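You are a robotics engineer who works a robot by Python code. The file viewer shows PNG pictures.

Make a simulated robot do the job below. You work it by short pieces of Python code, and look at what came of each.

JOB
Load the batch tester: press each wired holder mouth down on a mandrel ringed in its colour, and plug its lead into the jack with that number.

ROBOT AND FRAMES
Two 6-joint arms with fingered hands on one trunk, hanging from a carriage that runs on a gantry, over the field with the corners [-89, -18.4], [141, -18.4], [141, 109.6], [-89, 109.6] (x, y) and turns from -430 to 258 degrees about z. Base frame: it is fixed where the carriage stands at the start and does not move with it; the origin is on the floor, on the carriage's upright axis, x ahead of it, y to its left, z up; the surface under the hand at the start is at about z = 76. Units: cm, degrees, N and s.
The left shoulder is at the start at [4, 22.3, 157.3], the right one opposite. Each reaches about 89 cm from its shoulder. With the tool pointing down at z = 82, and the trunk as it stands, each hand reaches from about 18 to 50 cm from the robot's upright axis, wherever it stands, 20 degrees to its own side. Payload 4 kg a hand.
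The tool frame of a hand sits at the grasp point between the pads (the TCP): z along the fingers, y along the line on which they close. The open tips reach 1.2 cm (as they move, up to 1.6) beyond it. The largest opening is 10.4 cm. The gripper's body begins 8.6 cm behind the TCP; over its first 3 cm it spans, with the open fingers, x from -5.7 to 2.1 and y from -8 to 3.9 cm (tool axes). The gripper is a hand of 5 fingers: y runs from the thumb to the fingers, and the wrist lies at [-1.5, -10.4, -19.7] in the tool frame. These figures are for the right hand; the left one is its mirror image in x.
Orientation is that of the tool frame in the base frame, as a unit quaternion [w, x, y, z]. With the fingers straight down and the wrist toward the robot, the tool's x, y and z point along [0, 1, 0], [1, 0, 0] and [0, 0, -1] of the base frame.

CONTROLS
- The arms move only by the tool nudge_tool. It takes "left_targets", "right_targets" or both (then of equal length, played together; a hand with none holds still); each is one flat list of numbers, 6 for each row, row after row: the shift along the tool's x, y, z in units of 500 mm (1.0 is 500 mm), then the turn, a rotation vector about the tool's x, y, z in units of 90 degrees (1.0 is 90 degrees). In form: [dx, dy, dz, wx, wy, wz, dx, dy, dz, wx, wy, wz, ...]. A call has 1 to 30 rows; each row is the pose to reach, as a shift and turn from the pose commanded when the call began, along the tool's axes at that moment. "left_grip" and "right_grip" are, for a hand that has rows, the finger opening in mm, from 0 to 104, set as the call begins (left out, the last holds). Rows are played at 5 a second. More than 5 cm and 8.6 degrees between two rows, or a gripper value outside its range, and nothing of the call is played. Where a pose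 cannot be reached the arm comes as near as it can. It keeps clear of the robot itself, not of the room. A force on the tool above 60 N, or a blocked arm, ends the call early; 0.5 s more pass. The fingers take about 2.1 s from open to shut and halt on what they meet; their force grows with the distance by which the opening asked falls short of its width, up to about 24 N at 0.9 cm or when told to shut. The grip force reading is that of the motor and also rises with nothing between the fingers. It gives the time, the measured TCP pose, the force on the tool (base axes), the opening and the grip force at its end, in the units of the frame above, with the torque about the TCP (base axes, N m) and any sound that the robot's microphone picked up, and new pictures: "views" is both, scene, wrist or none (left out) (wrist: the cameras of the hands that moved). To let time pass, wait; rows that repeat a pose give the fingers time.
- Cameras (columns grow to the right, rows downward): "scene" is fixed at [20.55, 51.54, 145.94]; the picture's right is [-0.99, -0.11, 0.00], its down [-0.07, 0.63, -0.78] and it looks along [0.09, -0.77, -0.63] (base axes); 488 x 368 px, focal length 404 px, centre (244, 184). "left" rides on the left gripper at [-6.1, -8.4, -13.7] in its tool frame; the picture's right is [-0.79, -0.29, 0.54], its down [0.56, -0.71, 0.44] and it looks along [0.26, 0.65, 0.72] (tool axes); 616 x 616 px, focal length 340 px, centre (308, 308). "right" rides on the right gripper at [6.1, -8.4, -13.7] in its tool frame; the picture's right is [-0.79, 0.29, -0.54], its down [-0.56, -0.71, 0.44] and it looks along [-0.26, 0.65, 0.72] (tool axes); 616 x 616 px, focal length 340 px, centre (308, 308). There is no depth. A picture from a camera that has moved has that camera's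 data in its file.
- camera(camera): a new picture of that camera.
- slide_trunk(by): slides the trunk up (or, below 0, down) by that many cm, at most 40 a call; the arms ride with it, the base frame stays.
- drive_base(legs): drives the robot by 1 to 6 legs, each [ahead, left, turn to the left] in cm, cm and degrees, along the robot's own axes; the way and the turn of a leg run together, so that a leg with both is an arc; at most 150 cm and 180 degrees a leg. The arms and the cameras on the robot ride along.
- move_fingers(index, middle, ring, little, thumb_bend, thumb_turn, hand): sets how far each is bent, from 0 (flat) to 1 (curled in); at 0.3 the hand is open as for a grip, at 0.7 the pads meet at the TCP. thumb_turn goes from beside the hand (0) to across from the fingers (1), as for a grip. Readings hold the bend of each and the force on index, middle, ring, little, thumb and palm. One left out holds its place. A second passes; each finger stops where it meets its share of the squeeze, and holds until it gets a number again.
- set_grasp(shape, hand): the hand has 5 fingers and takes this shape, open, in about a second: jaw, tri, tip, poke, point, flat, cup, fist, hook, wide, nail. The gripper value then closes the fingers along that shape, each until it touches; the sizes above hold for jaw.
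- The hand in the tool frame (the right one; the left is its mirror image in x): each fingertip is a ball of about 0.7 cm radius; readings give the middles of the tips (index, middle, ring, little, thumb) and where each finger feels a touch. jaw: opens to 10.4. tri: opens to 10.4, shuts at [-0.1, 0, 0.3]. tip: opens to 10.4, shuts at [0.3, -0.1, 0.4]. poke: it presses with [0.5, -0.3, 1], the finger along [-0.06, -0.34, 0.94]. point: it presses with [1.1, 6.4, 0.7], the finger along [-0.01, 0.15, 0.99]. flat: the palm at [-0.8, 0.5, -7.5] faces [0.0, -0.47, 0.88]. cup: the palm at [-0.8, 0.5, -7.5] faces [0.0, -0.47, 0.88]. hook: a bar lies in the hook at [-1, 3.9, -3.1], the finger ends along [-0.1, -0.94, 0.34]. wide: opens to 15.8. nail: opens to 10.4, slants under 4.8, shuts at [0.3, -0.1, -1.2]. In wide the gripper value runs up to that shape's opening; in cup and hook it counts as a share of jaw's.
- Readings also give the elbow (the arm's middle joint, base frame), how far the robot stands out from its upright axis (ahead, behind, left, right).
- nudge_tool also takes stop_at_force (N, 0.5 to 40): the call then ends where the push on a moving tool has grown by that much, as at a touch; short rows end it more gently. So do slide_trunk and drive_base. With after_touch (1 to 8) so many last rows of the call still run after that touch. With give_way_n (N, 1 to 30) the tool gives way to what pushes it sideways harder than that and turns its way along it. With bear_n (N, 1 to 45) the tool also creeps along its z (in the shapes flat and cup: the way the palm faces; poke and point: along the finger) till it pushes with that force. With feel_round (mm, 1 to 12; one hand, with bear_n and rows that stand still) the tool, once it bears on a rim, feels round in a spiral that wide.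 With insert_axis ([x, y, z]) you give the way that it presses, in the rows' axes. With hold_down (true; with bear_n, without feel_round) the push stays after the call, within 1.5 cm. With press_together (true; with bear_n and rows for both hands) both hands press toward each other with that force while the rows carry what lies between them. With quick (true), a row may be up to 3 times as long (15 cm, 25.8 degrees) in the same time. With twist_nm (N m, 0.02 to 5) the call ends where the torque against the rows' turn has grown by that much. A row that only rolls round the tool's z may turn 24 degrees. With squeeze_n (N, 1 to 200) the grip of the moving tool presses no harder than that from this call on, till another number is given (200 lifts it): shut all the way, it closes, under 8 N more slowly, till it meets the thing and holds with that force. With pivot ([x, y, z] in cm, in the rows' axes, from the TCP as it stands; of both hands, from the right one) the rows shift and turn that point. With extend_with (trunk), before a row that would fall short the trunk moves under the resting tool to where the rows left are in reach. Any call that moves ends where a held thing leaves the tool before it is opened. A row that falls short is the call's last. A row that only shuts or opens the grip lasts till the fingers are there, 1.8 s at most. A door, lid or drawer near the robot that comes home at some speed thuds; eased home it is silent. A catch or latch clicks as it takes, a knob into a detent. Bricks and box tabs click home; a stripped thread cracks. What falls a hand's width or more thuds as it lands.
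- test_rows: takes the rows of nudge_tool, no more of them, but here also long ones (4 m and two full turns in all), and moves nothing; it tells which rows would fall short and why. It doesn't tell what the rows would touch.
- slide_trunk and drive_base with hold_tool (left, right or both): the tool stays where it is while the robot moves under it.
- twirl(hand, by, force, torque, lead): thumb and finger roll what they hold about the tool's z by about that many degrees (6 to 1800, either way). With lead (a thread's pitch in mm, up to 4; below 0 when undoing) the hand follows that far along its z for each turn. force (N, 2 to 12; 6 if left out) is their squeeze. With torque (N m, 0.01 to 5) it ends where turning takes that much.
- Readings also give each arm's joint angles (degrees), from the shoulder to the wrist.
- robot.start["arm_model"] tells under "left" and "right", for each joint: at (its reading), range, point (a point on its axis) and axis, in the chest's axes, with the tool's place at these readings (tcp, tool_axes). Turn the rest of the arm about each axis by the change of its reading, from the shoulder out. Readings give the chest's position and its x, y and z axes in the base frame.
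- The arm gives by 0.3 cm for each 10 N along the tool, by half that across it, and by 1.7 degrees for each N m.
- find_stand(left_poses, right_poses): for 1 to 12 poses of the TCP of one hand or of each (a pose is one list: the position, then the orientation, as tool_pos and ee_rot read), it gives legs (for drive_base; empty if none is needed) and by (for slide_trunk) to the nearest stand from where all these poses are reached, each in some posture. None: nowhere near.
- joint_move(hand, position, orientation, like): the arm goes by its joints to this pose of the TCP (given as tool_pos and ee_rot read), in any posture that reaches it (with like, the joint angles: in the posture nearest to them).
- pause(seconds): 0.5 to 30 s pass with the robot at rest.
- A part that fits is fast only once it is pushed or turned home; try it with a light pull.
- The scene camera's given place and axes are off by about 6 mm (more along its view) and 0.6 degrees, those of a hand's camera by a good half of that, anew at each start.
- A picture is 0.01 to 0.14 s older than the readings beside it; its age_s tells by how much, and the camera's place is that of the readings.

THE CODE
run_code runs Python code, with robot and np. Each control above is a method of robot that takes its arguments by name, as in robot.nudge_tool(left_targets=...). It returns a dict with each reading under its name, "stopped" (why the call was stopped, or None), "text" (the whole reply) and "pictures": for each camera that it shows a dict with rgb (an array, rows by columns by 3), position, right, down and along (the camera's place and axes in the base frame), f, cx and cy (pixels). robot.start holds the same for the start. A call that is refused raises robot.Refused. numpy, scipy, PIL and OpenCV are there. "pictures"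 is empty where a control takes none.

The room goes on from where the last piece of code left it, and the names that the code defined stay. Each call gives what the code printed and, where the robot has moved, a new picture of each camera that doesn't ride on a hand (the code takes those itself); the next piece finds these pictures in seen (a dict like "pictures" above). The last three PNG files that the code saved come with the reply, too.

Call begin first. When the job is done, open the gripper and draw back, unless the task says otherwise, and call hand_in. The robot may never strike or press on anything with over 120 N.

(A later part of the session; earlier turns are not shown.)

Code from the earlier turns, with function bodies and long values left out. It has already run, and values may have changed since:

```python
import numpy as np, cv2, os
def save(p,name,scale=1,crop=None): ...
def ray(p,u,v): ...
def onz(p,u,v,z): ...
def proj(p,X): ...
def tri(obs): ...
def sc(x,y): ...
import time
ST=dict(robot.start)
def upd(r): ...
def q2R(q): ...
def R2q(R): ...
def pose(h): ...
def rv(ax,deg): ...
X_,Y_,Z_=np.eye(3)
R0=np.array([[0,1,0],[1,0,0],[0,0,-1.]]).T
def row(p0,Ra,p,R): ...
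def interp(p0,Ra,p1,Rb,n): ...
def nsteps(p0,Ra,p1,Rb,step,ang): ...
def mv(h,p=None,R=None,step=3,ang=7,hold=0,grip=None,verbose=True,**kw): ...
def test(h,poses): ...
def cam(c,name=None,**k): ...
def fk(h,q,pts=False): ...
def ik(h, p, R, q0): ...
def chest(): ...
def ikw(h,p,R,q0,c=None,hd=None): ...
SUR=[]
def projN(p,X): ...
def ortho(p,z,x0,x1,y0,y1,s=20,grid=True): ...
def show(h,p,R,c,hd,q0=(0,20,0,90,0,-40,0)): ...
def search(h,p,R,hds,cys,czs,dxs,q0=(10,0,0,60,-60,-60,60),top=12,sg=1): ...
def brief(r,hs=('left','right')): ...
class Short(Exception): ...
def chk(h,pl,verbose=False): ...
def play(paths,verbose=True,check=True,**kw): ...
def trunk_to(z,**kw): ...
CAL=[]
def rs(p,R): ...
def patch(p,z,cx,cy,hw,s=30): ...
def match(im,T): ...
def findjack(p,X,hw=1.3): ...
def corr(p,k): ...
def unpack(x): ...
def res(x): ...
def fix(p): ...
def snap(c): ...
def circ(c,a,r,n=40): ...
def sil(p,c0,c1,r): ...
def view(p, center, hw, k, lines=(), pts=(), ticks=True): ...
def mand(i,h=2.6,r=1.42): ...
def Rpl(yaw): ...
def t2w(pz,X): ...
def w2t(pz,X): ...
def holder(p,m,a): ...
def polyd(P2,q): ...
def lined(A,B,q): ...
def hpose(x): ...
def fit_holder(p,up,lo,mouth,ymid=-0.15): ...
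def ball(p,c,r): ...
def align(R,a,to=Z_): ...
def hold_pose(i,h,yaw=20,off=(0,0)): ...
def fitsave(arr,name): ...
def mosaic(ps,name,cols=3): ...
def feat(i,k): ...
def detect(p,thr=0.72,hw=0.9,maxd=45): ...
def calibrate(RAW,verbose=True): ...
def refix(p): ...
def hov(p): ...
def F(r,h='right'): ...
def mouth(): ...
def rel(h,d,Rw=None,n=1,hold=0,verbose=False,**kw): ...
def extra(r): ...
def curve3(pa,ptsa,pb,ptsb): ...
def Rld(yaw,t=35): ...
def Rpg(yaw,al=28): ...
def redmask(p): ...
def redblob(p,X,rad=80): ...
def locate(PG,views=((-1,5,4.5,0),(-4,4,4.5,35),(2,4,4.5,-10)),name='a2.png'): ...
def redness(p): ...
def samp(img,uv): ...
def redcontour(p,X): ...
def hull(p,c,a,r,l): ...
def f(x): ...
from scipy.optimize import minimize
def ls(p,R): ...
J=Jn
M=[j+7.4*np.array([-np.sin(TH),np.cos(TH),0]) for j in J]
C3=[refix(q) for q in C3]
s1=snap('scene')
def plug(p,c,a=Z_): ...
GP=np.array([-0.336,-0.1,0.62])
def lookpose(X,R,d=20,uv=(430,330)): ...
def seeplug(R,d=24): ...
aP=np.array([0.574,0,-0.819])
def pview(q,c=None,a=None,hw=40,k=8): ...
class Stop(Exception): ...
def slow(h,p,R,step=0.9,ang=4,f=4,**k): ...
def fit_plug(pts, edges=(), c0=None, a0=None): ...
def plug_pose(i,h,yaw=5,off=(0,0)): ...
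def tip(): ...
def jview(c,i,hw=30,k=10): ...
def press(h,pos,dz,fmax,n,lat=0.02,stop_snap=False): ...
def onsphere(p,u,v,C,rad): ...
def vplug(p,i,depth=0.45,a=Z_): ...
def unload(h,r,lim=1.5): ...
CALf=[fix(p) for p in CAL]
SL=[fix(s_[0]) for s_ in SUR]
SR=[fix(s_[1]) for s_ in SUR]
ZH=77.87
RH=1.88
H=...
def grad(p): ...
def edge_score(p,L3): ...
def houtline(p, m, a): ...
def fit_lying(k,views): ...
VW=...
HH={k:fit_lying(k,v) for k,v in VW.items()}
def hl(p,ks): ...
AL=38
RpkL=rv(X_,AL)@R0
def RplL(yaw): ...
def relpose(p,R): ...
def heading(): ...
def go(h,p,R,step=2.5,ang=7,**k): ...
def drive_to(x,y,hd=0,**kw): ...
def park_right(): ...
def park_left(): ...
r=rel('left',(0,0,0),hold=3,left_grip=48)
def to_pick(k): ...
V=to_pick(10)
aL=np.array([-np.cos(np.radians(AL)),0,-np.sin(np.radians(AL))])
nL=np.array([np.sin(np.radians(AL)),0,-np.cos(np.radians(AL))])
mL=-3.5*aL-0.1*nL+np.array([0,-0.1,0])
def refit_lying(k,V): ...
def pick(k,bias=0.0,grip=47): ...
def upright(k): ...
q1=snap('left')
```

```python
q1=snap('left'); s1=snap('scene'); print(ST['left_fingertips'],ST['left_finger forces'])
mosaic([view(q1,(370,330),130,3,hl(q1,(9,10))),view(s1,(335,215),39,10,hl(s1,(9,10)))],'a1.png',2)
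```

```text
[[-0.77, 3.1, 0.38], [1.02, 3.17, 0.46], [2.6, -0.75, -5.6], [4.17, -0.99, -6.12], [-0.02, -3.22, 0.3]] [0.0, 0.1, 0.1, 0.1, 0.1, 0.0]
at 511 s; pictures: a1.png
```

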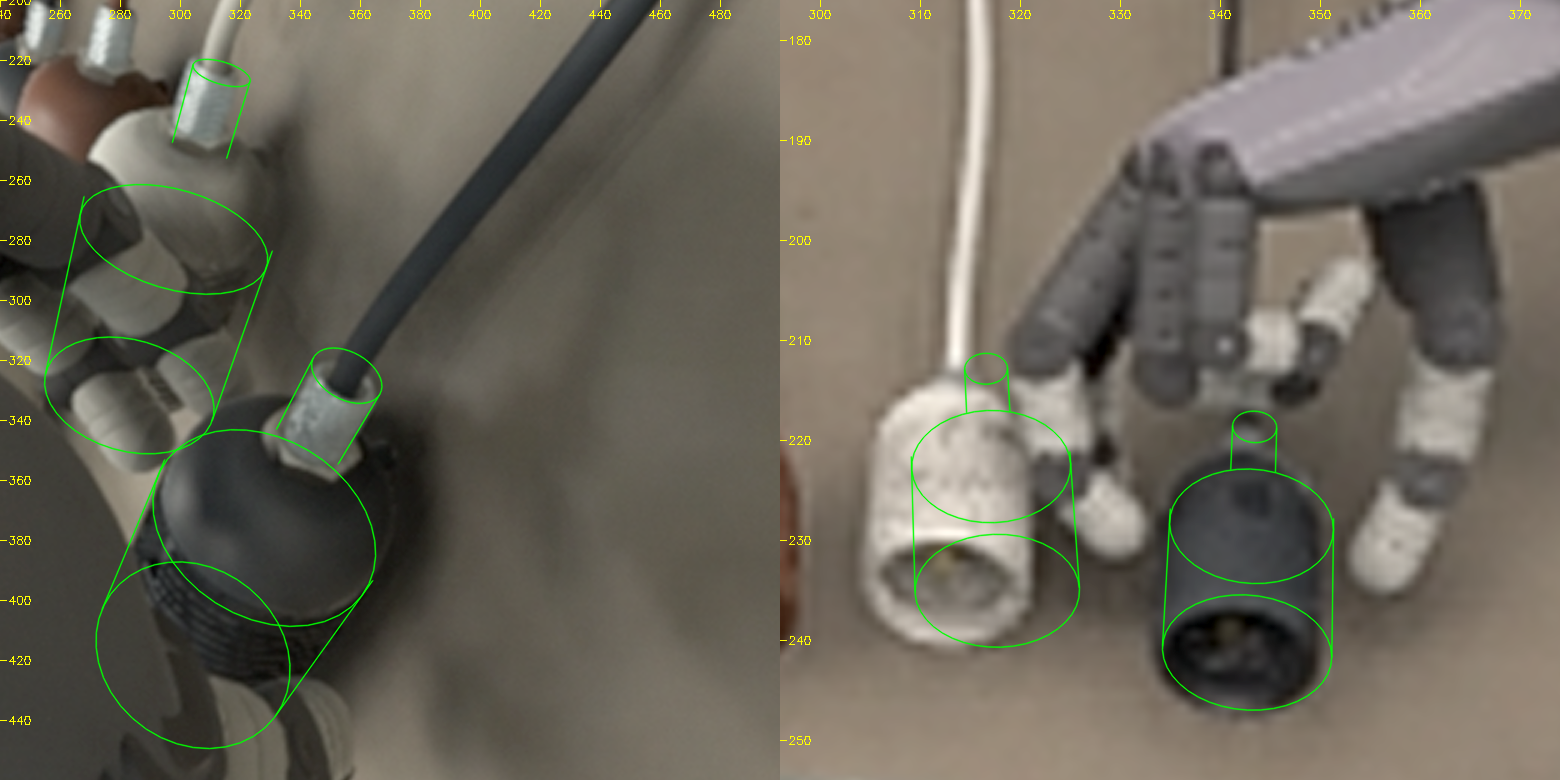

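```python
def pick(k,bias=0.0,grip=47,start=True):
    xh,yh,th=HH[k]; R=rv(Z_,th+1e-6)@RpkL; tgt=np.array([xh+bias,yh,ZH])-R@mL
    if start: go('left',tgt+[0,-1,7],R,grip=grip); go('left',tgt+[0,0,3.6],R,hold=1)
    for n in range(3):
        r=mv('left',tgt,R,step=0.4,hold=3,stop_at_force=5,verbose=False); print('down',pose('left')[0]-tgt,F(r,'left'),bool(r['stopped']),r.get('left_touch'))
        if not r['stopped'] or np.linalg.norm(F(r,'left'))>3.5: break
    if np.linalg.norm(pose('left')[0]-tgt)>0.35: raise Stop('not down')
    r=rel('left',(0,0,0),hold=4,left_grip=0,squeeze_n=200,verbose=True); print(ST['left_fingertips'])
    return tgt,R
HH[9][0]+=1.0
def upright(k):
    xh,yh,th=HH[k]; p0,R=pose('left')
    go('left',p0+[0,-0.5,7],R,step=1.5)
    go('left',(xh,yh-8,95),rv(X_,-45)@RpkL,step=2,ang=5)
    go('left',(xh,yh-9,101),RplL(0),step=2,ang=5,hold=2,verbose=True)
pick(10,bias=-0.1,start=False); q1=snap('left')
upright(10); q2=snap('left'); s1=snap('scene')
def lov(q,m=None,a=None): 
    m=mL if m is None else m; a=aL if a is None else a; lt=q.get('lt',q['tool']); return holder(q,t2w(lt,m),lt[1]@a)
mosaic([view(q1,(350,370),100,3,lov(q1)),view(q2,(350,370),100,3,lov(q2)),view(s1,(340,140),100,3)],'a1.png',3)
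```

```text
down [ 0.04  0.29 -0.02] [ 0.15 -0.33 -0.17] False None
t=515.1 stop=None
  left: p=[5.5, -16.07, 77.96] F=[-0.04, 0.11, -0.04] T=[0.0, 0.0, -0.02] w=2.83 gf=23.6 ff=[11.7, 12.0, 0.0, 0.0, 22.7, 0.0] j=[16, 1, 0, 44, -50, -80, 69]
  !! left_touch: [[-0.73, 1.78, 0.3], [0.89, 1.77, 0.51], None, None, [0.2, -1.76, 0.19]]
[[-0.66, 2.23, 0.32], [0.98, 2.19, 0.32], [2.72, -0.48, -6.55], [4.27, -0.82, -6.88], [0.09, -2.27, 0.31]]
t=521.3 stop=None
  left: p=[5.93, -22.02, 101.17] F=[0.32, -0.27, -0.15] T=[0.01, 0.02, 0.03] w=2.84 gf=24.1 ff=[11.6, 11.8, 0.1, 0.0, 22.1, 0.1] j=[-25, 22, 0, 116, -24, -42, 118]
  !! left_touch: [[-0.67, 1.81, 0.3], [0.89, 1.86, 0.4], None, None, [0.07, -1.83, 0.16]]
at 521 s; pictures: scene, a1.png
```

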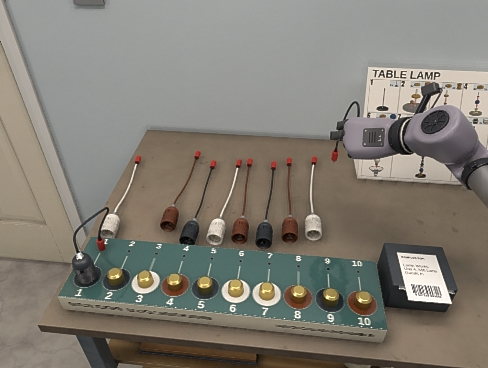

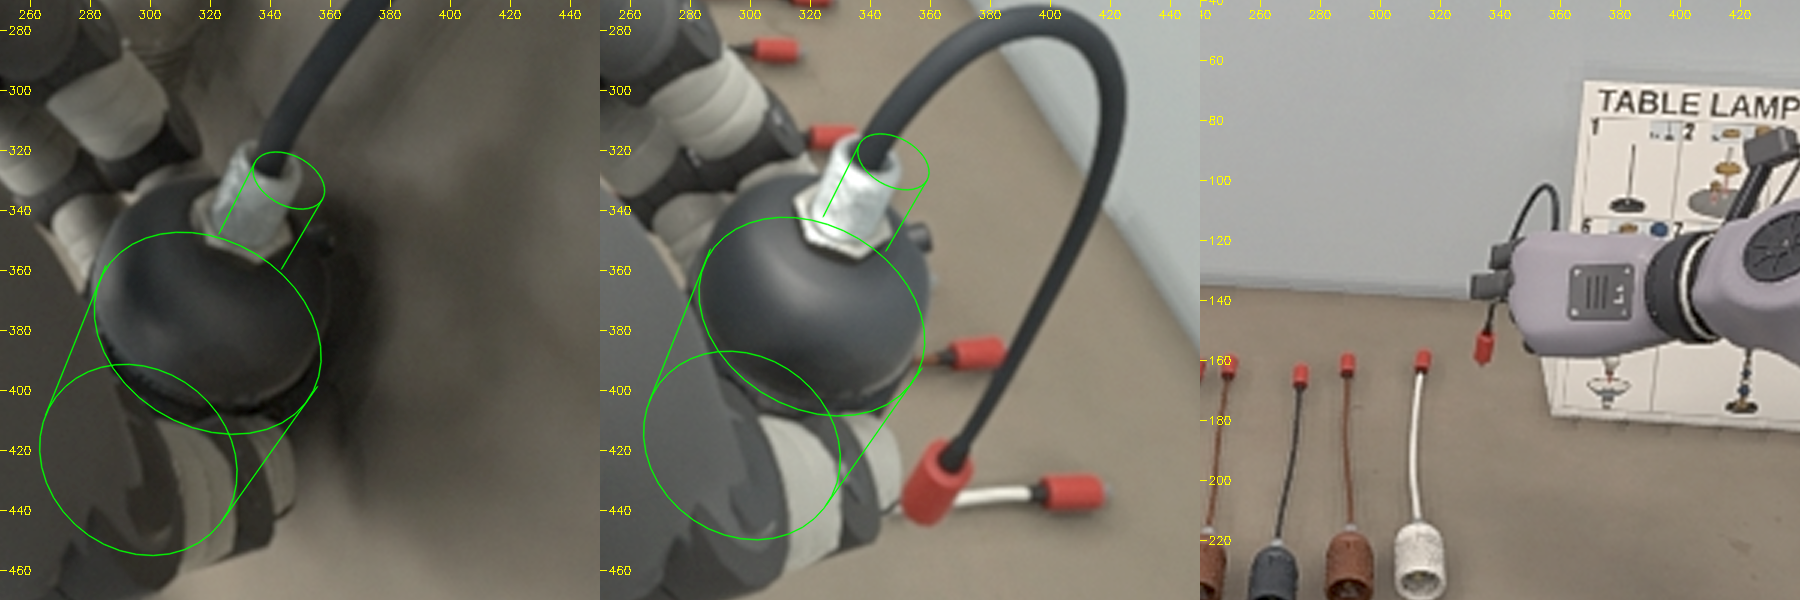

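```python
HY=-1.0
def to_handover(i):
    trunk_to(153); c=chest()[0]
    drive_to(c[0],c[1],0)
    go('left',*relpose((48,22,-40),RplL(25)),step=2,ang=4)
    go('left',*relpose((50,3,-40),RplL(-8)),step=2,ang=4)
    go('right',*relpose((42,-30,-42),R0))
    drive_to(M[i][0]-56,-4,0); trunk_to(143)
    r=rel('right',(0,0,0),hold=3,right_grip=32)
    return t2w(pose('left'),mL)
def see_handover():
    m=t2w(pose('left'),mL); V=[]; pg=m+[-0.8,-6,-9.3]
    for pp,R in ((m+[-4,-15,-1],Rld(5,55)),(m+[2,-15,-1],Rld(45,55))):
        go('right',pp,R,hold=3); q=snap('right'); q['lt']=pose('left'); V.append(q)
    q=snap('left'); q['lt']=q['tool']; V.append(q)
    return V,pg
print(to_handover(1)); V,pg=see_handover(); brief(r)
mosaic([view(q,(230,300) if q['c']=='right' else (340,380),200 if q['c']=='right' else 100,1.5 if q['c']=='right' else 3,lov(q)+plug(q,pg)) for q in V],'a1.png',3)
```

```text
[46.14 -1.27 99.68]
t=494.8 stop=None
  left: p=[46.24, -1.18, 103.17] F=[-0.14, -0.05, 0.04] T=[-0.01, -0.01, 0.0] w=2.97 gf=16.4 ff=[8.0, 8.2, 0.0, 0.0, 15.4, 0.0] j=[6, -11, 0, 106, 37, -75, 11]
  right: p=[48.14, -16.54, 98.55] F=[0.13, 0.03, 0.11] T=[-0.02, -0.01, -0.01] w=3.22 gf=0.1 ff=[0.1, 0.0, 0.0, 0.1, 0.0, 0.0] j=[34, 7, 0, 58, 68, -96, -24]
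at 544 s; pictures: scene, a1.png
```

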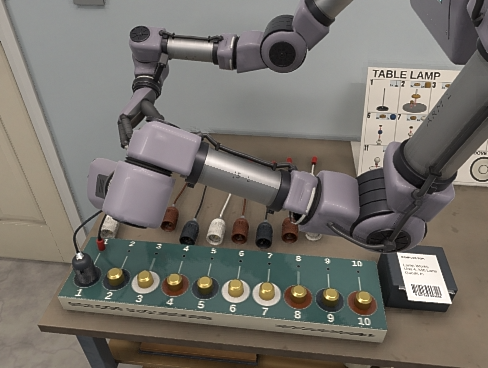

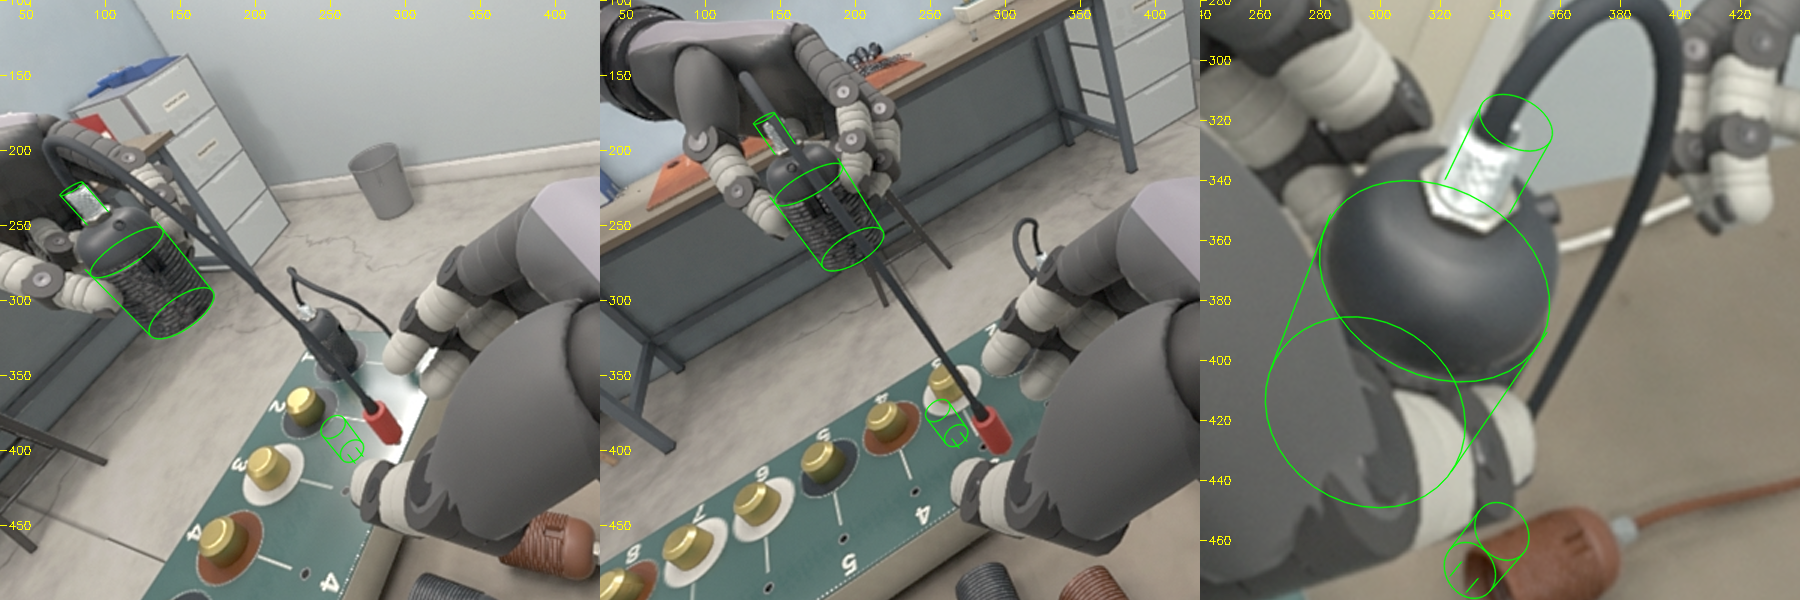

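```python
def hp(x,m0=None,a0=None):
    m0=mL if m0 is None else m0; a0=aL if a0 is None else a0
    a=a0+np.tan(np.radians(x[3]))*Y_+np.tan(np.radians(x[4]))*nL; a/=np.linalg.norm(a)
    return m0+3.3*a0+x[0]*Y_+x[1]*nL+x[2]*a0-3.3*a,a
def fit_held(V):
    def sc_(x):
        m,a=hp(x); s=0
        for q in V:
            mw=t2w(q['lt'],m); aw=q['lt'][1]@a; L=houtline(q,mw,aw)
            if q['c']=='left':
                C=circ(mw+7.55*aw,aw,0.5,12); s+=0.5*(sum(edge_score(q,l).sum() for l in L[2:4])+edge_score(q,C).sum())
            else: s+=sum(edge_score(q,l).sum() for l in L)
        return -s+0.02*((x[0]/.2)**2+(x[1]/.25)**2+(x[2]/.3)**2+(x[3]/4)**2+(x[4]/5)**2)
    rng=np.random.default_rng(0); sg=np.array([.15,.2,.15,2.5,3]); best=None
    for n in range(8):
        x0=rng.normal(size=5)*sg*(n>0)
        s=minimize(sc_,x0,method='Nelder-Mead',options=dict(initial_simplex=x0+np.vstack([np.zeros(5),np.diag(sg)]),xatol=.02,fatol=.005))
        if best is None or s.fun<best.fun: best=s
    print('held: y,n,axial,tilt y,tilt n',best.x,round(best.fun,2)); return hp(best.x)
def find_hanging(V,pg):
    bl=[(q,redblob(q,pg,90)) for q in V if q['c']!='left']
    X,e=tri([(q,*b[0]) for q,b in bl if b]); print('plug',X,e,[b[1] for q,b in bl if b]); return X
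HM,HA=fit_held(V); PG=find_hanging(V,pg); print(PG-t2w(pose('left'),HM))
mosaic([view(q,t2w(q['lt'],HM+3.5*HA),70,4.4,lov(q,HM,HA)) for q in V],'a1.png',3)
```

```text
held: y,n,axial,tilt y,tilt n [ 0.03 -0.08 -0.06  1.99  3.32] -12.8
plug [47.27 -8.67 89.15] [array([0.4, 0.3]), array([-0.2, -0.4])] [np.int32(358), np.int32(414)]
[  1.26  -7.15 -10.47]
at 544 s; pictures: a1.png
```

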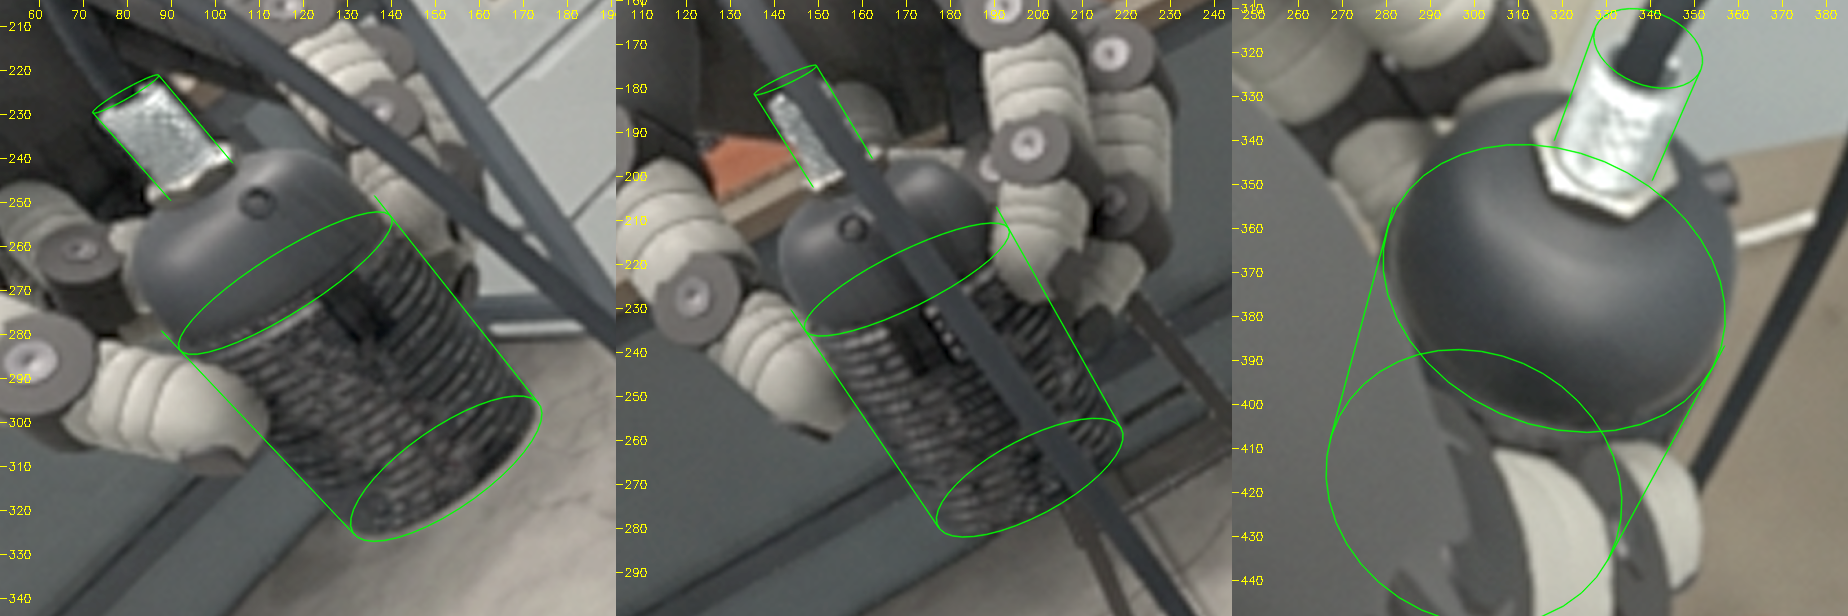

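```python
def take_plug(PG,yaw=25,grip=9,sq=6):
    R=Rld(yaw,35); tgt=PG-R@GP; back=rv(Z_,yaw)@np.array([0,-1,0.])
    go('right',tgt+5*back+[0,0,3],R,step=2); go('right',tgt+3*back,R,step=1.5,hold=2)
    p0=snap('right'); b=redblob(p0,PG,60); e=b[0]-proj(p0,PG); print('pre-grip offset px',e)
    slow('right',tgt,R,step=0.5,hold=3,f=3,verbose=False)
    p1=snap('right')
    r=rel('right',(0,0,0),hold=4,right_grip=grip,squeeze_n=sq,verbose=True); print(ST['right_fingertips'])
    p2=snap('right'); return [view(q,(285,370),60,5,plug(q,PG)) for q in (p0,p1,p2)]
mosaic(take_plug(PG),'a1.png',3)
```

```text
pre-grip offset px [1.24 1.  ]
t=550.7 stop=None
  right: p=[47.49, -8.59, 89.74] F=[0.1, -0.02, -0.05] T=[-0.01, -0.01, 0.02] w=1.15 gf=6.0 ff=[1.9, 2.0, 0.0, 0.0, 3.9, 0.1] j=[15, -9, 0, 78, 36, -70, -18]
  !! right_touch: [[0.45, 0.63, 0.06], [-0.84, 0.72, 0.53], None, None, [-0.11, -0.73, 0.23]]
[[0.54, 1.07, 0.45], [-1.05, 1.25, 0.3], [-2.66, -0.56, -6.37], [-4.33, -0.79, -6.9], [0.0, -1.34, 0.21]]
at 551 s; pictures: scene, a1.png
```

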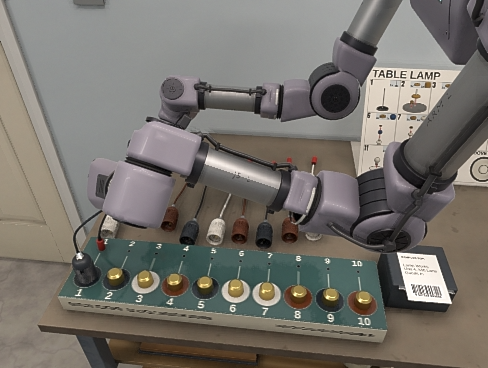

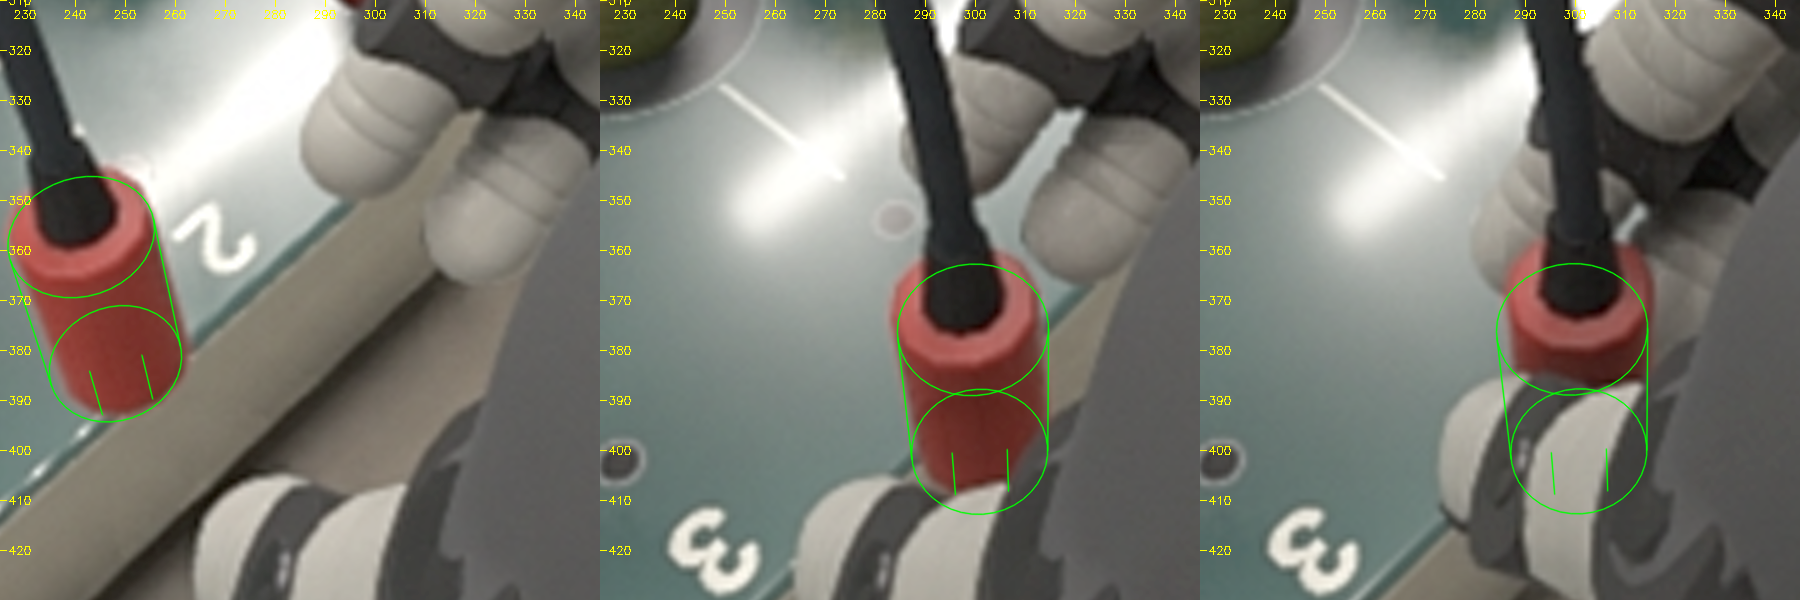

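```python
def both(L_,R_t,step=1.2,ang=3,hold=0,f=5):
    pl,Rl=pose('left'); pr,Rr=pose('right')
    n=max(nsteps(pl,Rl,np.array(L_[0],float),L_[1],step,ang),nsteps(pr,Rr,np.array(R_t[0],float),R_t[1],step,ang))
    A=interp(pl,Rl,np.array(L_[0],float),L_[1],n);B=interp(pr,Rr,np.array(R_t[0],float),R_t[1],n); A+=[A[-1]]*hold;B+=[B[-1]]*hold
    r=play({'left':A,'right':B},verbose=False,stop_at_force=f)
    if r['stopped']: raise Stop(r['stopped']+str(ST['left_force'])+str(ST['right_force']))
    return r
def hold_pose(i,h,yaw=20,off=(0,0)):
    R=align(RplL(yaw),HA); return M[i]+[off[0],off[1],h]-R@HM,R
def mouth(): return t2w(pose('left'),HM)
def to_mandrel(i,yaw=20):
    xm=M[i][0]; Rr=Rld(20,35)
    both(hold_pose(i,12,8,(-3,0)),((xm-4,-8.5,89.7),Rr))
    trunk_to(138,hold_tool='both')
    both(hold_pose(i,5,yaw,(-0.8,0.5)),((xm-4,-8.5,89.7),Rr))
    slow('left',*hold_pose(i,2.8,yaw),step=0.5,hold=3,verbose=False)
    r=slow('left',*hold_pose(i,2.5,yaw),step=0.5,hold=3); print(mouth()-M[i]); return r
r=to_mandrel(1); brief(r,('right',)); print(ST['right_fingertips'])
q=snap('right'); q['lt']=pose('left'); q2=snap('left'); s1=snap('scene')
mosaic([view(q,M[1]+[0,0,4],100,3,lov(q,HM,HA)+mand(1,2.2,1.5)),view(q,(308,308),300,1),view(q2,(308,308),300,1)],'a1.png',3)
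```

```text
t=562.8 stop=None
  left: p=[52.13, 5.2, 86.89] F=[0.22, 0.2, -0.34] T=[-0.02, 0.02, -0.01] w=2.83 gf=16.5 ff=[7.1, 8.0, 0.0, 0.0, 14.7, 0.1] j=[3, -10, 0, 87, 23, -38, 21]
  !! left_touch: [[-0.54, 1.65, 0.23], [0.89, 1.86, 0.37], None, None, [0.07, -1.8, 0.14]]
[ 0.05 -0.07  2.36]
t=562.8 stop=None
  right: p=[48.04, -8.48, 89.72] F=[0.08, -0.11, 0.15] T=[-0.01, -0.01, 0.03] w=1.02 gf=3.2 ff=[0.9, 1.8, 0.1, 0.0, 2.5, 0.0] j=[13, -11, 0, 88, 30, -74, -10]
  !! right_touch: [[0.32, 0.63, 0.27], [-0.76, 0.74, 0.57], None, None, [-0.17, -0.79, 0.27]]
[[0.54, 1.07, 0.45], [-1.06, 1.24, 0.42], [-2.68, -0.62, -6.07], [-4.16, -0.87, -6.58], [0.0, -1.28, 0.32]]
at 563 s; pictures: scene, a1.png
```

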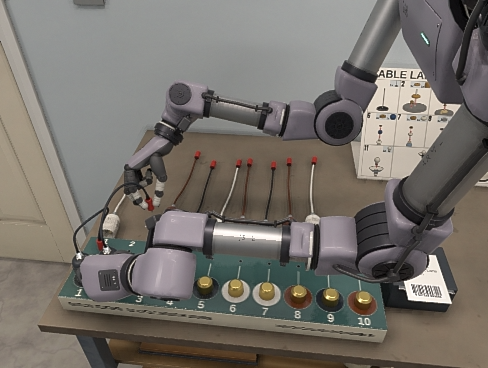

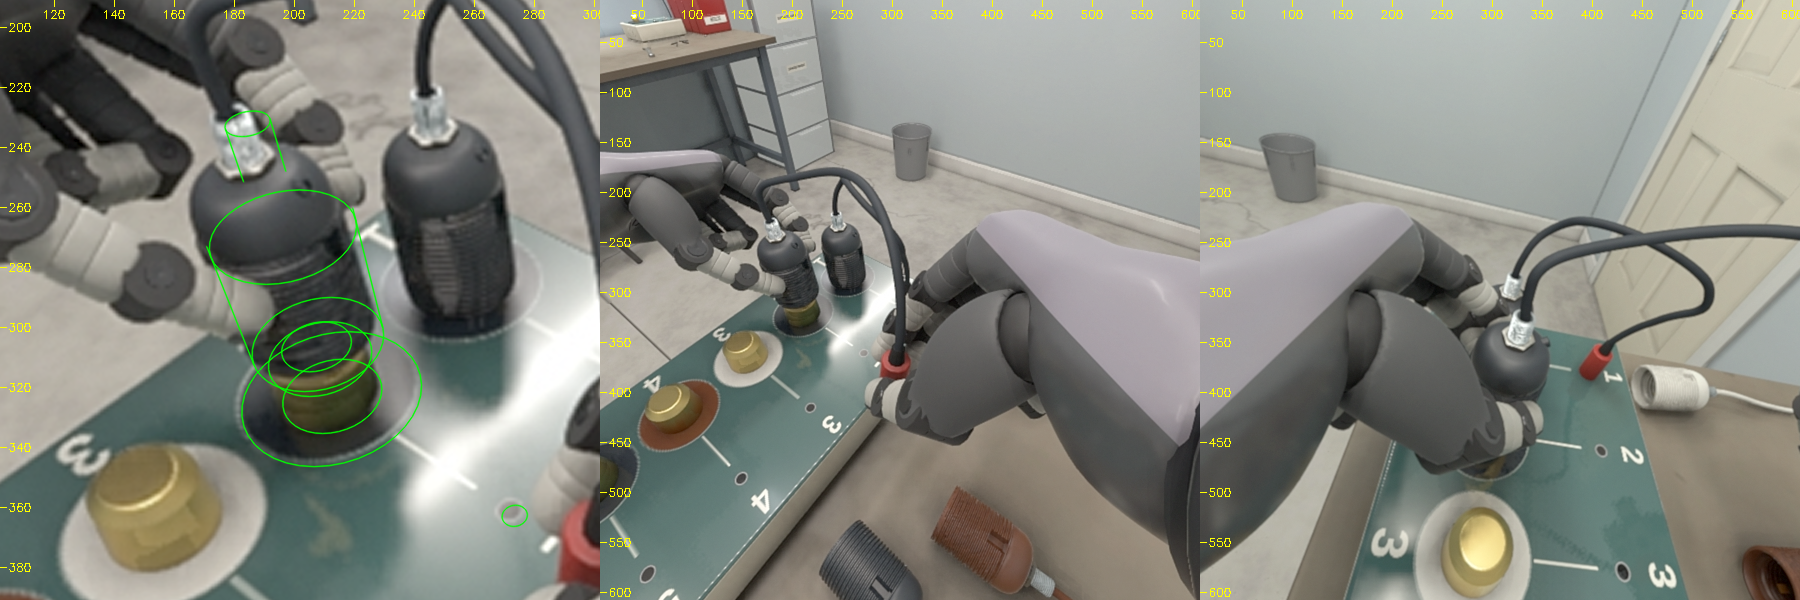

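```python
r=rel('right',(0,0,0),hold=3,right_grip=5,squeeze_n=5,verbose=True)
def seat_holder(i):
    r,hd=press('left',lambda:mouth()-M[i],0.3,2.0,7,lat=0.04)
    if (mouth()-M[i])[2]>1.7: raise Stop('holder touches high')
    r,hd2=press('left',lambda:mouth()-M[i],0.22,17,12,lat=0.04,stop_snap=True)
    if not hd+hd2: raise Stop('no snap')
    r,_=press('left',lambda:mouth()-M[i],0.2,13,5,lat=0.04)
    return unload('left',r)
r=seat_holder(1)
q=snap('right'); q['lt']=pose('left')
mosaic([view(q,M[1]+[0,0,4],80,4,holder(q,M[1],Z_))],'a1.png',1)
```

```text
t=563.8 stop=None
  right: p=[48.04, -8.48, 89.72] F=[-0.07, -0.37, 0.11] T=[0.03, 0.0, 0.02] w=1.14 gf=4.9 ff=[1.5, 2.6, 0.0, 0.0, 4.0, 0.1] j=[13, -11, 0, 88, 30, -74, -10]
  !! right_touch: [[0.28, 0.53, 0.15], [-0.79, 0.68, 0.44], None, None, [-0.09, -0.67, 0.16]]
0 [-0.06 -0.05  2.16] [-0.14  0.08 -0.3 ] [7.5, 8.8, 0.0, 0.1, 15.6] 2.87  
1 [-0.06  0.17  1.94] [ 0.16  0.41 -0.48] [7.4, 8.7, 0.1, 0.1, 15.7] 2.9  
2 [-0.09  0.15  1.53] [ 0.29  0.21 -0.26] [7.8, 8.1, 0.1, 0.1, 15.4] 2.92  
3 [0.02 0.05 1.29] [-0.96 -0.29  0.01] [7.3, 8.2, 0.0, 0.0, 15.9] 2.94  
4 [-0.09  0.17  0.92] [-0.76  0.11  2.37] [11.6, 11.3, 0.0, 0.0, 22.7] 2.87  
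0 [0.01 0.06 0.75] [-0.32  0.65  2.14] [10.4, 11.8, 0.1, 0.0, 21.9] 2.78  
1 [-0.08  0.17  0.58] [-0.36  0.08  1.52] [7.4, 8.2, 0.0, 0.0, 15.5] 2.89  
2 [-0.05  0.1   0.55] [-1.21 -0.17  4.53] [11.1, 11.9, 0.1, 0.1, 23.4] 2.86  
3 [0.15 0.14 0.42] [-1.63 -1.41  7.07] [11.6, 11.4, 0.0, 0.0, 23.7] 2.87  
4 [-0.01  0.01  0.35] [-1.48 -1.28  9.07] [10.4, 12.5, 0.1, 0.0, 23.5] 2.79  
5 [-0.05 -0.    0.15] [-0.45 -0.33  8.19] [11.0, 12.5, 0.0, 0.1, 23.1] 2.79  
6 [-0.11 -0.06 -0.08] [-0.78 -1.16 10.18] [11.2, 12.3, 0.0, 0.0, 23.8] 2.79  [('heard', 'snap')]
0 [-0.05 -0.09 -0.18] [-1.11 -3.05 12.35] [11.4, 12.6, 0.0, 0.1, 24.4] 2.84  
1 [-0.03 -0.14 -0.22] [-2.39 -2.44 16.6 ] [11.5, 12.4, 0.0, 0.0, 25.1] 2.84  
unloaded [ 1.16 -0.12  0.11]
at 585 s; pictures: scene, a1.png
```

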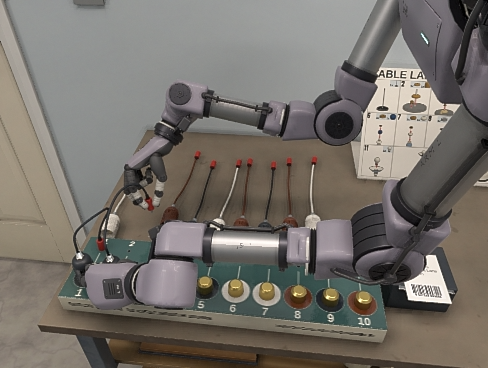

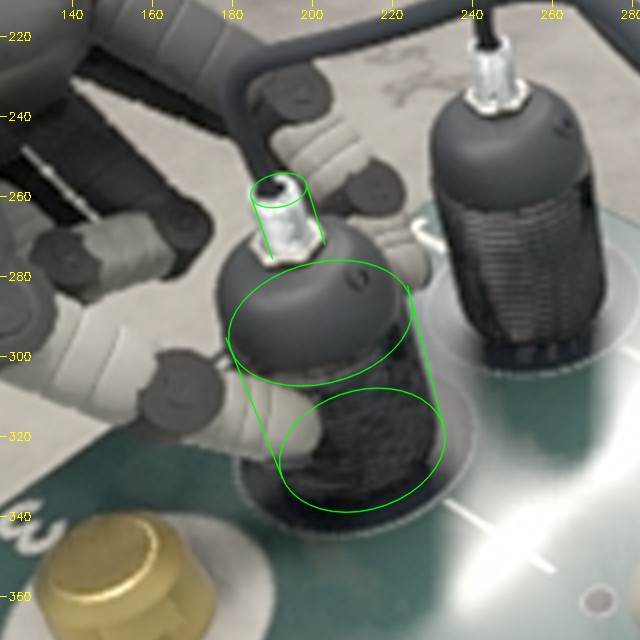

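```python
def release_holder(i,yaw=20):
    r=rel('left',(0,0,0),hold=4,left_grip=46)
    p0,Ra=pose('left'); bk=rv(Z_,yaw)@Y_
    slow('left',p0+bk*3+[0,0,1],Ra,step=0.5,f=4,verbose=False)
    slow('left',p0+bk*7+[0,0,5],Ra,step=1,f=4,verbose=False,grip=30)
def plug_views(i):
    xm=M[i][0]; X=np.array([xm-9,-4,95.])
    drive_to(xm-54,0,hold_tool='both'); trunk_to(141,hold_tool='both')
    R=Rpg(-12,12)
    slow('left',lookpose(X,R,25)+[0,4,0],R,step=1.5,ang=5,verbose=False)
    slow('right',X+[0,0,0.6],Rld(10,35),step=1,verbose=False)
    slow('left',lookpose(X,R,25),R,step=1.5,hold=2,verbose=False)
    v1=snap('left'); v1['rt']=pose('right')
    slow('right',X+[0,0,0.6],Rld(60,35),hold=2)
    v2=snap('left'); v2['rt']=pose('right'); w3=snap('right'); w3['rt']=w3['tool']
    return [v1,v2,w3]
def poutline(q,c,a):
    L=[]; t=np.linspace(0,1,6)[:,None]; W=[]
    if q['c']=='left':
        for l in sil(q,c-1.95*a,c-1.35*a,0.3): L.append(l[0]+(l[1]-l[0])*t); W.append(1.5)
        v=q['position']-(c-1.95*a); v/=np.linalg.norm(v); e1=-a+v*(a@v); e1/=np.linalg.norm(e1); e2=np.cross(v,e1); th=np.radians(np.linspace(-75,75,8))[:,None]
        L.append(c-1.95*a+0.3*(np.cos(th)*e1+np.sin(th)*e2)); W.append(1.5)
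        for l in sil(q,c-1.2*a,c-0.5*a,0.74): L.append(l[0]+(l[1]-l[0])*t); W.append(0.7)
    else:
        for l in sil(q,c+0.3*a,c+1.2*a,0.74): L.append(l[0]+(l[1]-l[0])*t); W.append(0.5)
    return L,W
def fit_plug_auto(V,c0=None,a0=None):
    c0=GP if c0 is None else c0; a0=aP if a0 is None else a0
    e1=np.cross(a0,Y_);e1/=np.linalg.norm(e1); e2=np.cross(a0,e1); RC=[]
    for q in V:
        X=t2w(q['rt'],c0); uv=proj(q,X); m=redmask(q); yy,xx=np.nonzero(m); k=np.hypot(xx-uv[0],yy-uv[1])<36
        P2=np.stack([xx[k],yy[k]],1).astype(np.float32)+0.5
        RC.append(cv2.convexHull(P2)[:,0] if len(P2)>5 else np.zeros((0,2)))
    def un(x): a=a0+x[3]*e1+x[4]*e2; return c0+x[:3],a/np.linalg.norm(a)
    def sc_(x):
        c,a=un(x); s=0
        for n,q in enumerate(V):
            cw=t2w(q['rt'],c); aw=q['rt'][1]@a
            if q['c']=='left':
                sh=x[5+2*n:7+2*n]; cw=cw+sh[0]*q['right']+sh[1]*q['down']; s+=0.03*(sh@sh)/0.08**2
            L,W=poutline(q,cw,aw); s-=sum(w*np.minimum(edge_score(q,l),0.07).sum() for l,w in zip(L,W))
            h=hull(q,cw,aw,0.72,2.45); d=np.array([cv2.pointPolygonTest(h,(float(u),float(v)),True) for u,v in RC[n]])
            if len(d): s+=0.12*np.mean(np.clip(-d,0,4))*8+0.08*np.mean(np.clip(d,0,2))*4
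        return s+0.02*(np.sum((x[:3]/0.3)**2)+np.sum((x[3:5]/0.2)**2))
    rng=np.random.default_rng(1); sg=np.array([.15,.15,.15,.1,.1,.04,.04,.04,.04]); best=None
    for n in range(8):
        x0=(rng.normal(size=9)*sg*(n>0)) if n<7 else best.x
        s=minimize(sc_,x0,method='Nelder-Mead',options=dict(initial_simplex=x0+np.vstack([np.zeros(9),np.diag(sg)]),xatol=.01,fatol=.003,maxfev=900))
        if best is None or s.fun<best.fun: best=s
    c,a=un(best.x); print('plug c',c,'a',a,'alpha',round(np.degrees(np.arctan2(-a[2],a[0])),1),'ytilt',round(np.degrees(np.arcsin(a[1])),1),'tip',c-2.25*a,'shifts',best.x[5:],round(best.fun,2)); return c,a
release_holder(1); PV=plug_views(1); t0=time.time(); PC,PA=fit_plug_auto(PV); print(time.time()-t0)
mosaic([pview(q,PC,PA) for q in PV],'a1.png',3)
```

```text
Traceback (most recent call last):
  File "code88", line 12, in plug_views
    slow('right',X+[0,0,0.6],Rld(10,35),step=1,verbose=False)
    ~~~~^^^^^^^^^^^^^^^^^^^^^^^^^^^^^^^^^^^^^^^^^^^^^^^^^^^^^
  File "code62", line 4, in slow
    r=mv(h,p,R,step=step,ang=ang,stop_at_force=f,**k)
  File "code3", line 45, in mv
    r=play({h:pl[:30]},verbose=verbose,**kw); pl=pl[30:]
  File "code13", line 17, in play
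    if 'would fall short' in t: raise Short(t)
                                ^^^^^^^^^^^^^^
Short: right hand would fall short: row 6, 7, 8, 9 (row 6: the arm would meet the robot's body; short by 1.2 cm and 1.0 degrees; the last pose is in reach with the trunk moved by 5.0 cm; with extend_with the robot looks for a place from which the rows are in reach)
right fingertips at the last pose, as now bent (base frame): [[43.9, -3.2, 95.6], [44.3, -4.5, 94.7], [43.4, -9.9, 99.1], [43.5, -11.5, 98.7], [41.8, -4.1, 95.3]]
at 598 s; pictures: scene
```

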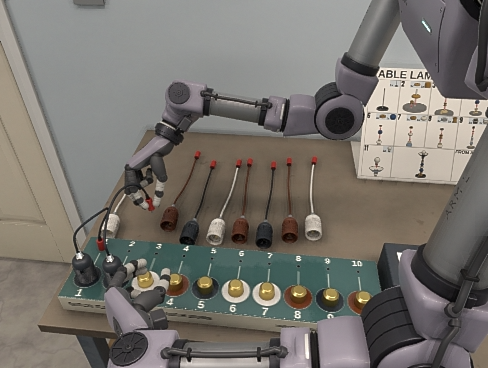

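```python
def plug_views(i):
    xm=M[i][0]; X=np.array([xm-9,-4,95.])
    R=Rpg(-12,12)
    slow('left',lookpose(X,R,25)+[0,4,0],R,step=1.5,ang=5,verbose=False)
    drive_to(xm-54,4.5,hold_tool='both'); trunk_to(143,hold_tool='both')
    slow('right',X+[0,0,0.6],Rld(12,35),step=1,verbose=False)
    slow('left',lookpose(X,R,25),R,step=1.5,hold=2,verbose=False)
    v1=snap('left'); v1['rt']=pose('right')
    slow('right',X+[0,0,0.6],Rld(60,35),hold=2)
    v2=snap('left'); v2['rt']=pose('right'); w3=snap('right'); w3['rt']=w3['tool']
    return [v1,v2,w3]
PV=plug_views(1); t0=time.time(); PC,PA=fit_plug_auto(PV); print(time.time()-t0)
mosaic([pview(q,PC,PA) for q in PV],'a1.png',3)
```

```text
t=610.9 stop=None
  right: p=[43.09, -3.91, 95.63] F=[-0.31, -0.15, 0.11] T=[0.02, 0.0, -0.04] w=0.81 gf=3.4 ff=[1.5, 2.4, 0.0, 0.0, 3.2, 0.0] j=[20, -4, 0, 82, 48, -104, -35]
  !! right_touch: [[0.18, 0.53, 0.25], [-0.75, 0.71, 0.42], None, None, [-0.2, -0.69, 0.33]]
plug c [-0.16  0.03  0.36] a [ 0.29  0.08 -0.95] alpha 72.8 ytilt 4.7 tip [-0.82 -0.15  2.5 ] shifts [ 0.14  0.01 -0.02 -0.01] -4.51
7.301947355270386
at 611 s; pictures: scene, a1.png
```

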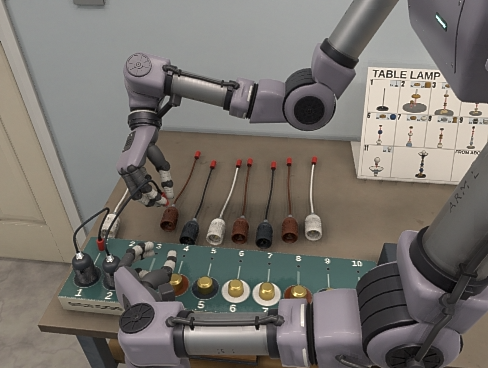

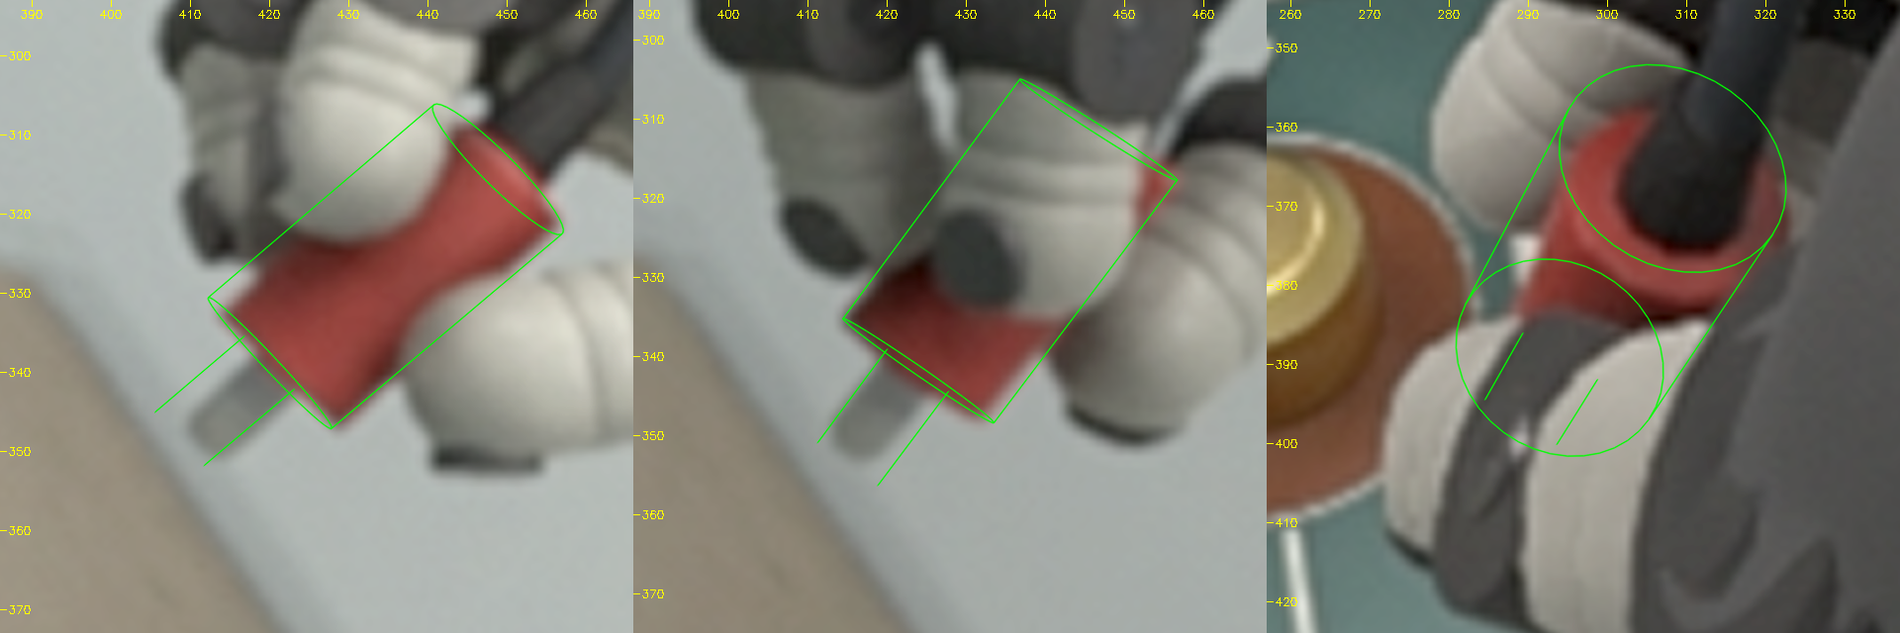

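```python
_pout=poutline
def poutline(q,c,a):
    L,W=_pout(q,c,a)
    if q['c']=='right':
        v=q['position']-c; e1=v-a*(a@v); e1/=np.linalg.norm(e1); e2=np.cross(a,e1); th=np.radians(np.linspace(-100,100,14))[:,None]
        L.append(c+1.27*a+0.40*(np.cos(th)*e1+np.sin(th)*e2)); W.append(2.0)
    return L,W
PC,PA=fit_plug_auto(PV,PC,PA)
def to_jack(i,yaw=20):
    xm=M[i][0]
    slow('left',(xm-11,14,91),Rpg(0,20),step=1.5,verbose=False)
    slow('right',(xm-6,-4,92),Rld(25,28),step=1.2,verbose=False)
    drive_to(xm-51,11,hold_tool='right'); trunk_to(140,hold_tool='right')
    slow('left',(xm-9.5,15,86),Rpg(0,18),step=1.5,verbose=False)
    slow('right',*plug_pose(i,5,yaw,off=(-1,-0.7)),verbose=False)
    slow('right',*plug_pose(i,0.7,yaw),hold=3); print(tip()-J[i],ST['right_fingertips'])
to_jack(1)
mosaic([pview(q,PC,PA,40,7.5) for q in PV]+[jview('left',1),jview('scene',1,20,15),jview('right',1,50,6)],'a1.png',3)
```

```text
plug c [-0.21 -0.14  0.37] a [ 0.24  0.   -0.97] alpha 75.9 ytilt 0.1 tip [-0.76 -0.15  2.55] shifts [ 0.13 -0.02 -0.07 -0.06] -6.57
t=628.9 stop=None
  right: p=[52.21, -2.24, 84.45] F=[0.53, -0.46, 0.0] T=[0.04, -0.02, -0.03] w=0.53 gf=1.0 ff=[0.8, 2.0, 0.0, 0.0, 2.2, 0.0] j=[9, -8, 0, 85, 18, -63, -20]
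  !! right_touch: [[0.24, 0.28, 0.31], [-0.83, 0.6, 0.56], None, None, [-0.13, -0.8, 0.25]]
[ 0.1  -0.1   0.84] [[0.63, 0.71, 0.51], [-0.99, 1.19, 0.41], [-2.57, -0.64, -5.71], [-4.22, -0.95, -6.38], [-0.1, -1.41, 0.31]]
at 629 s; pictures: scene, a1.png
```

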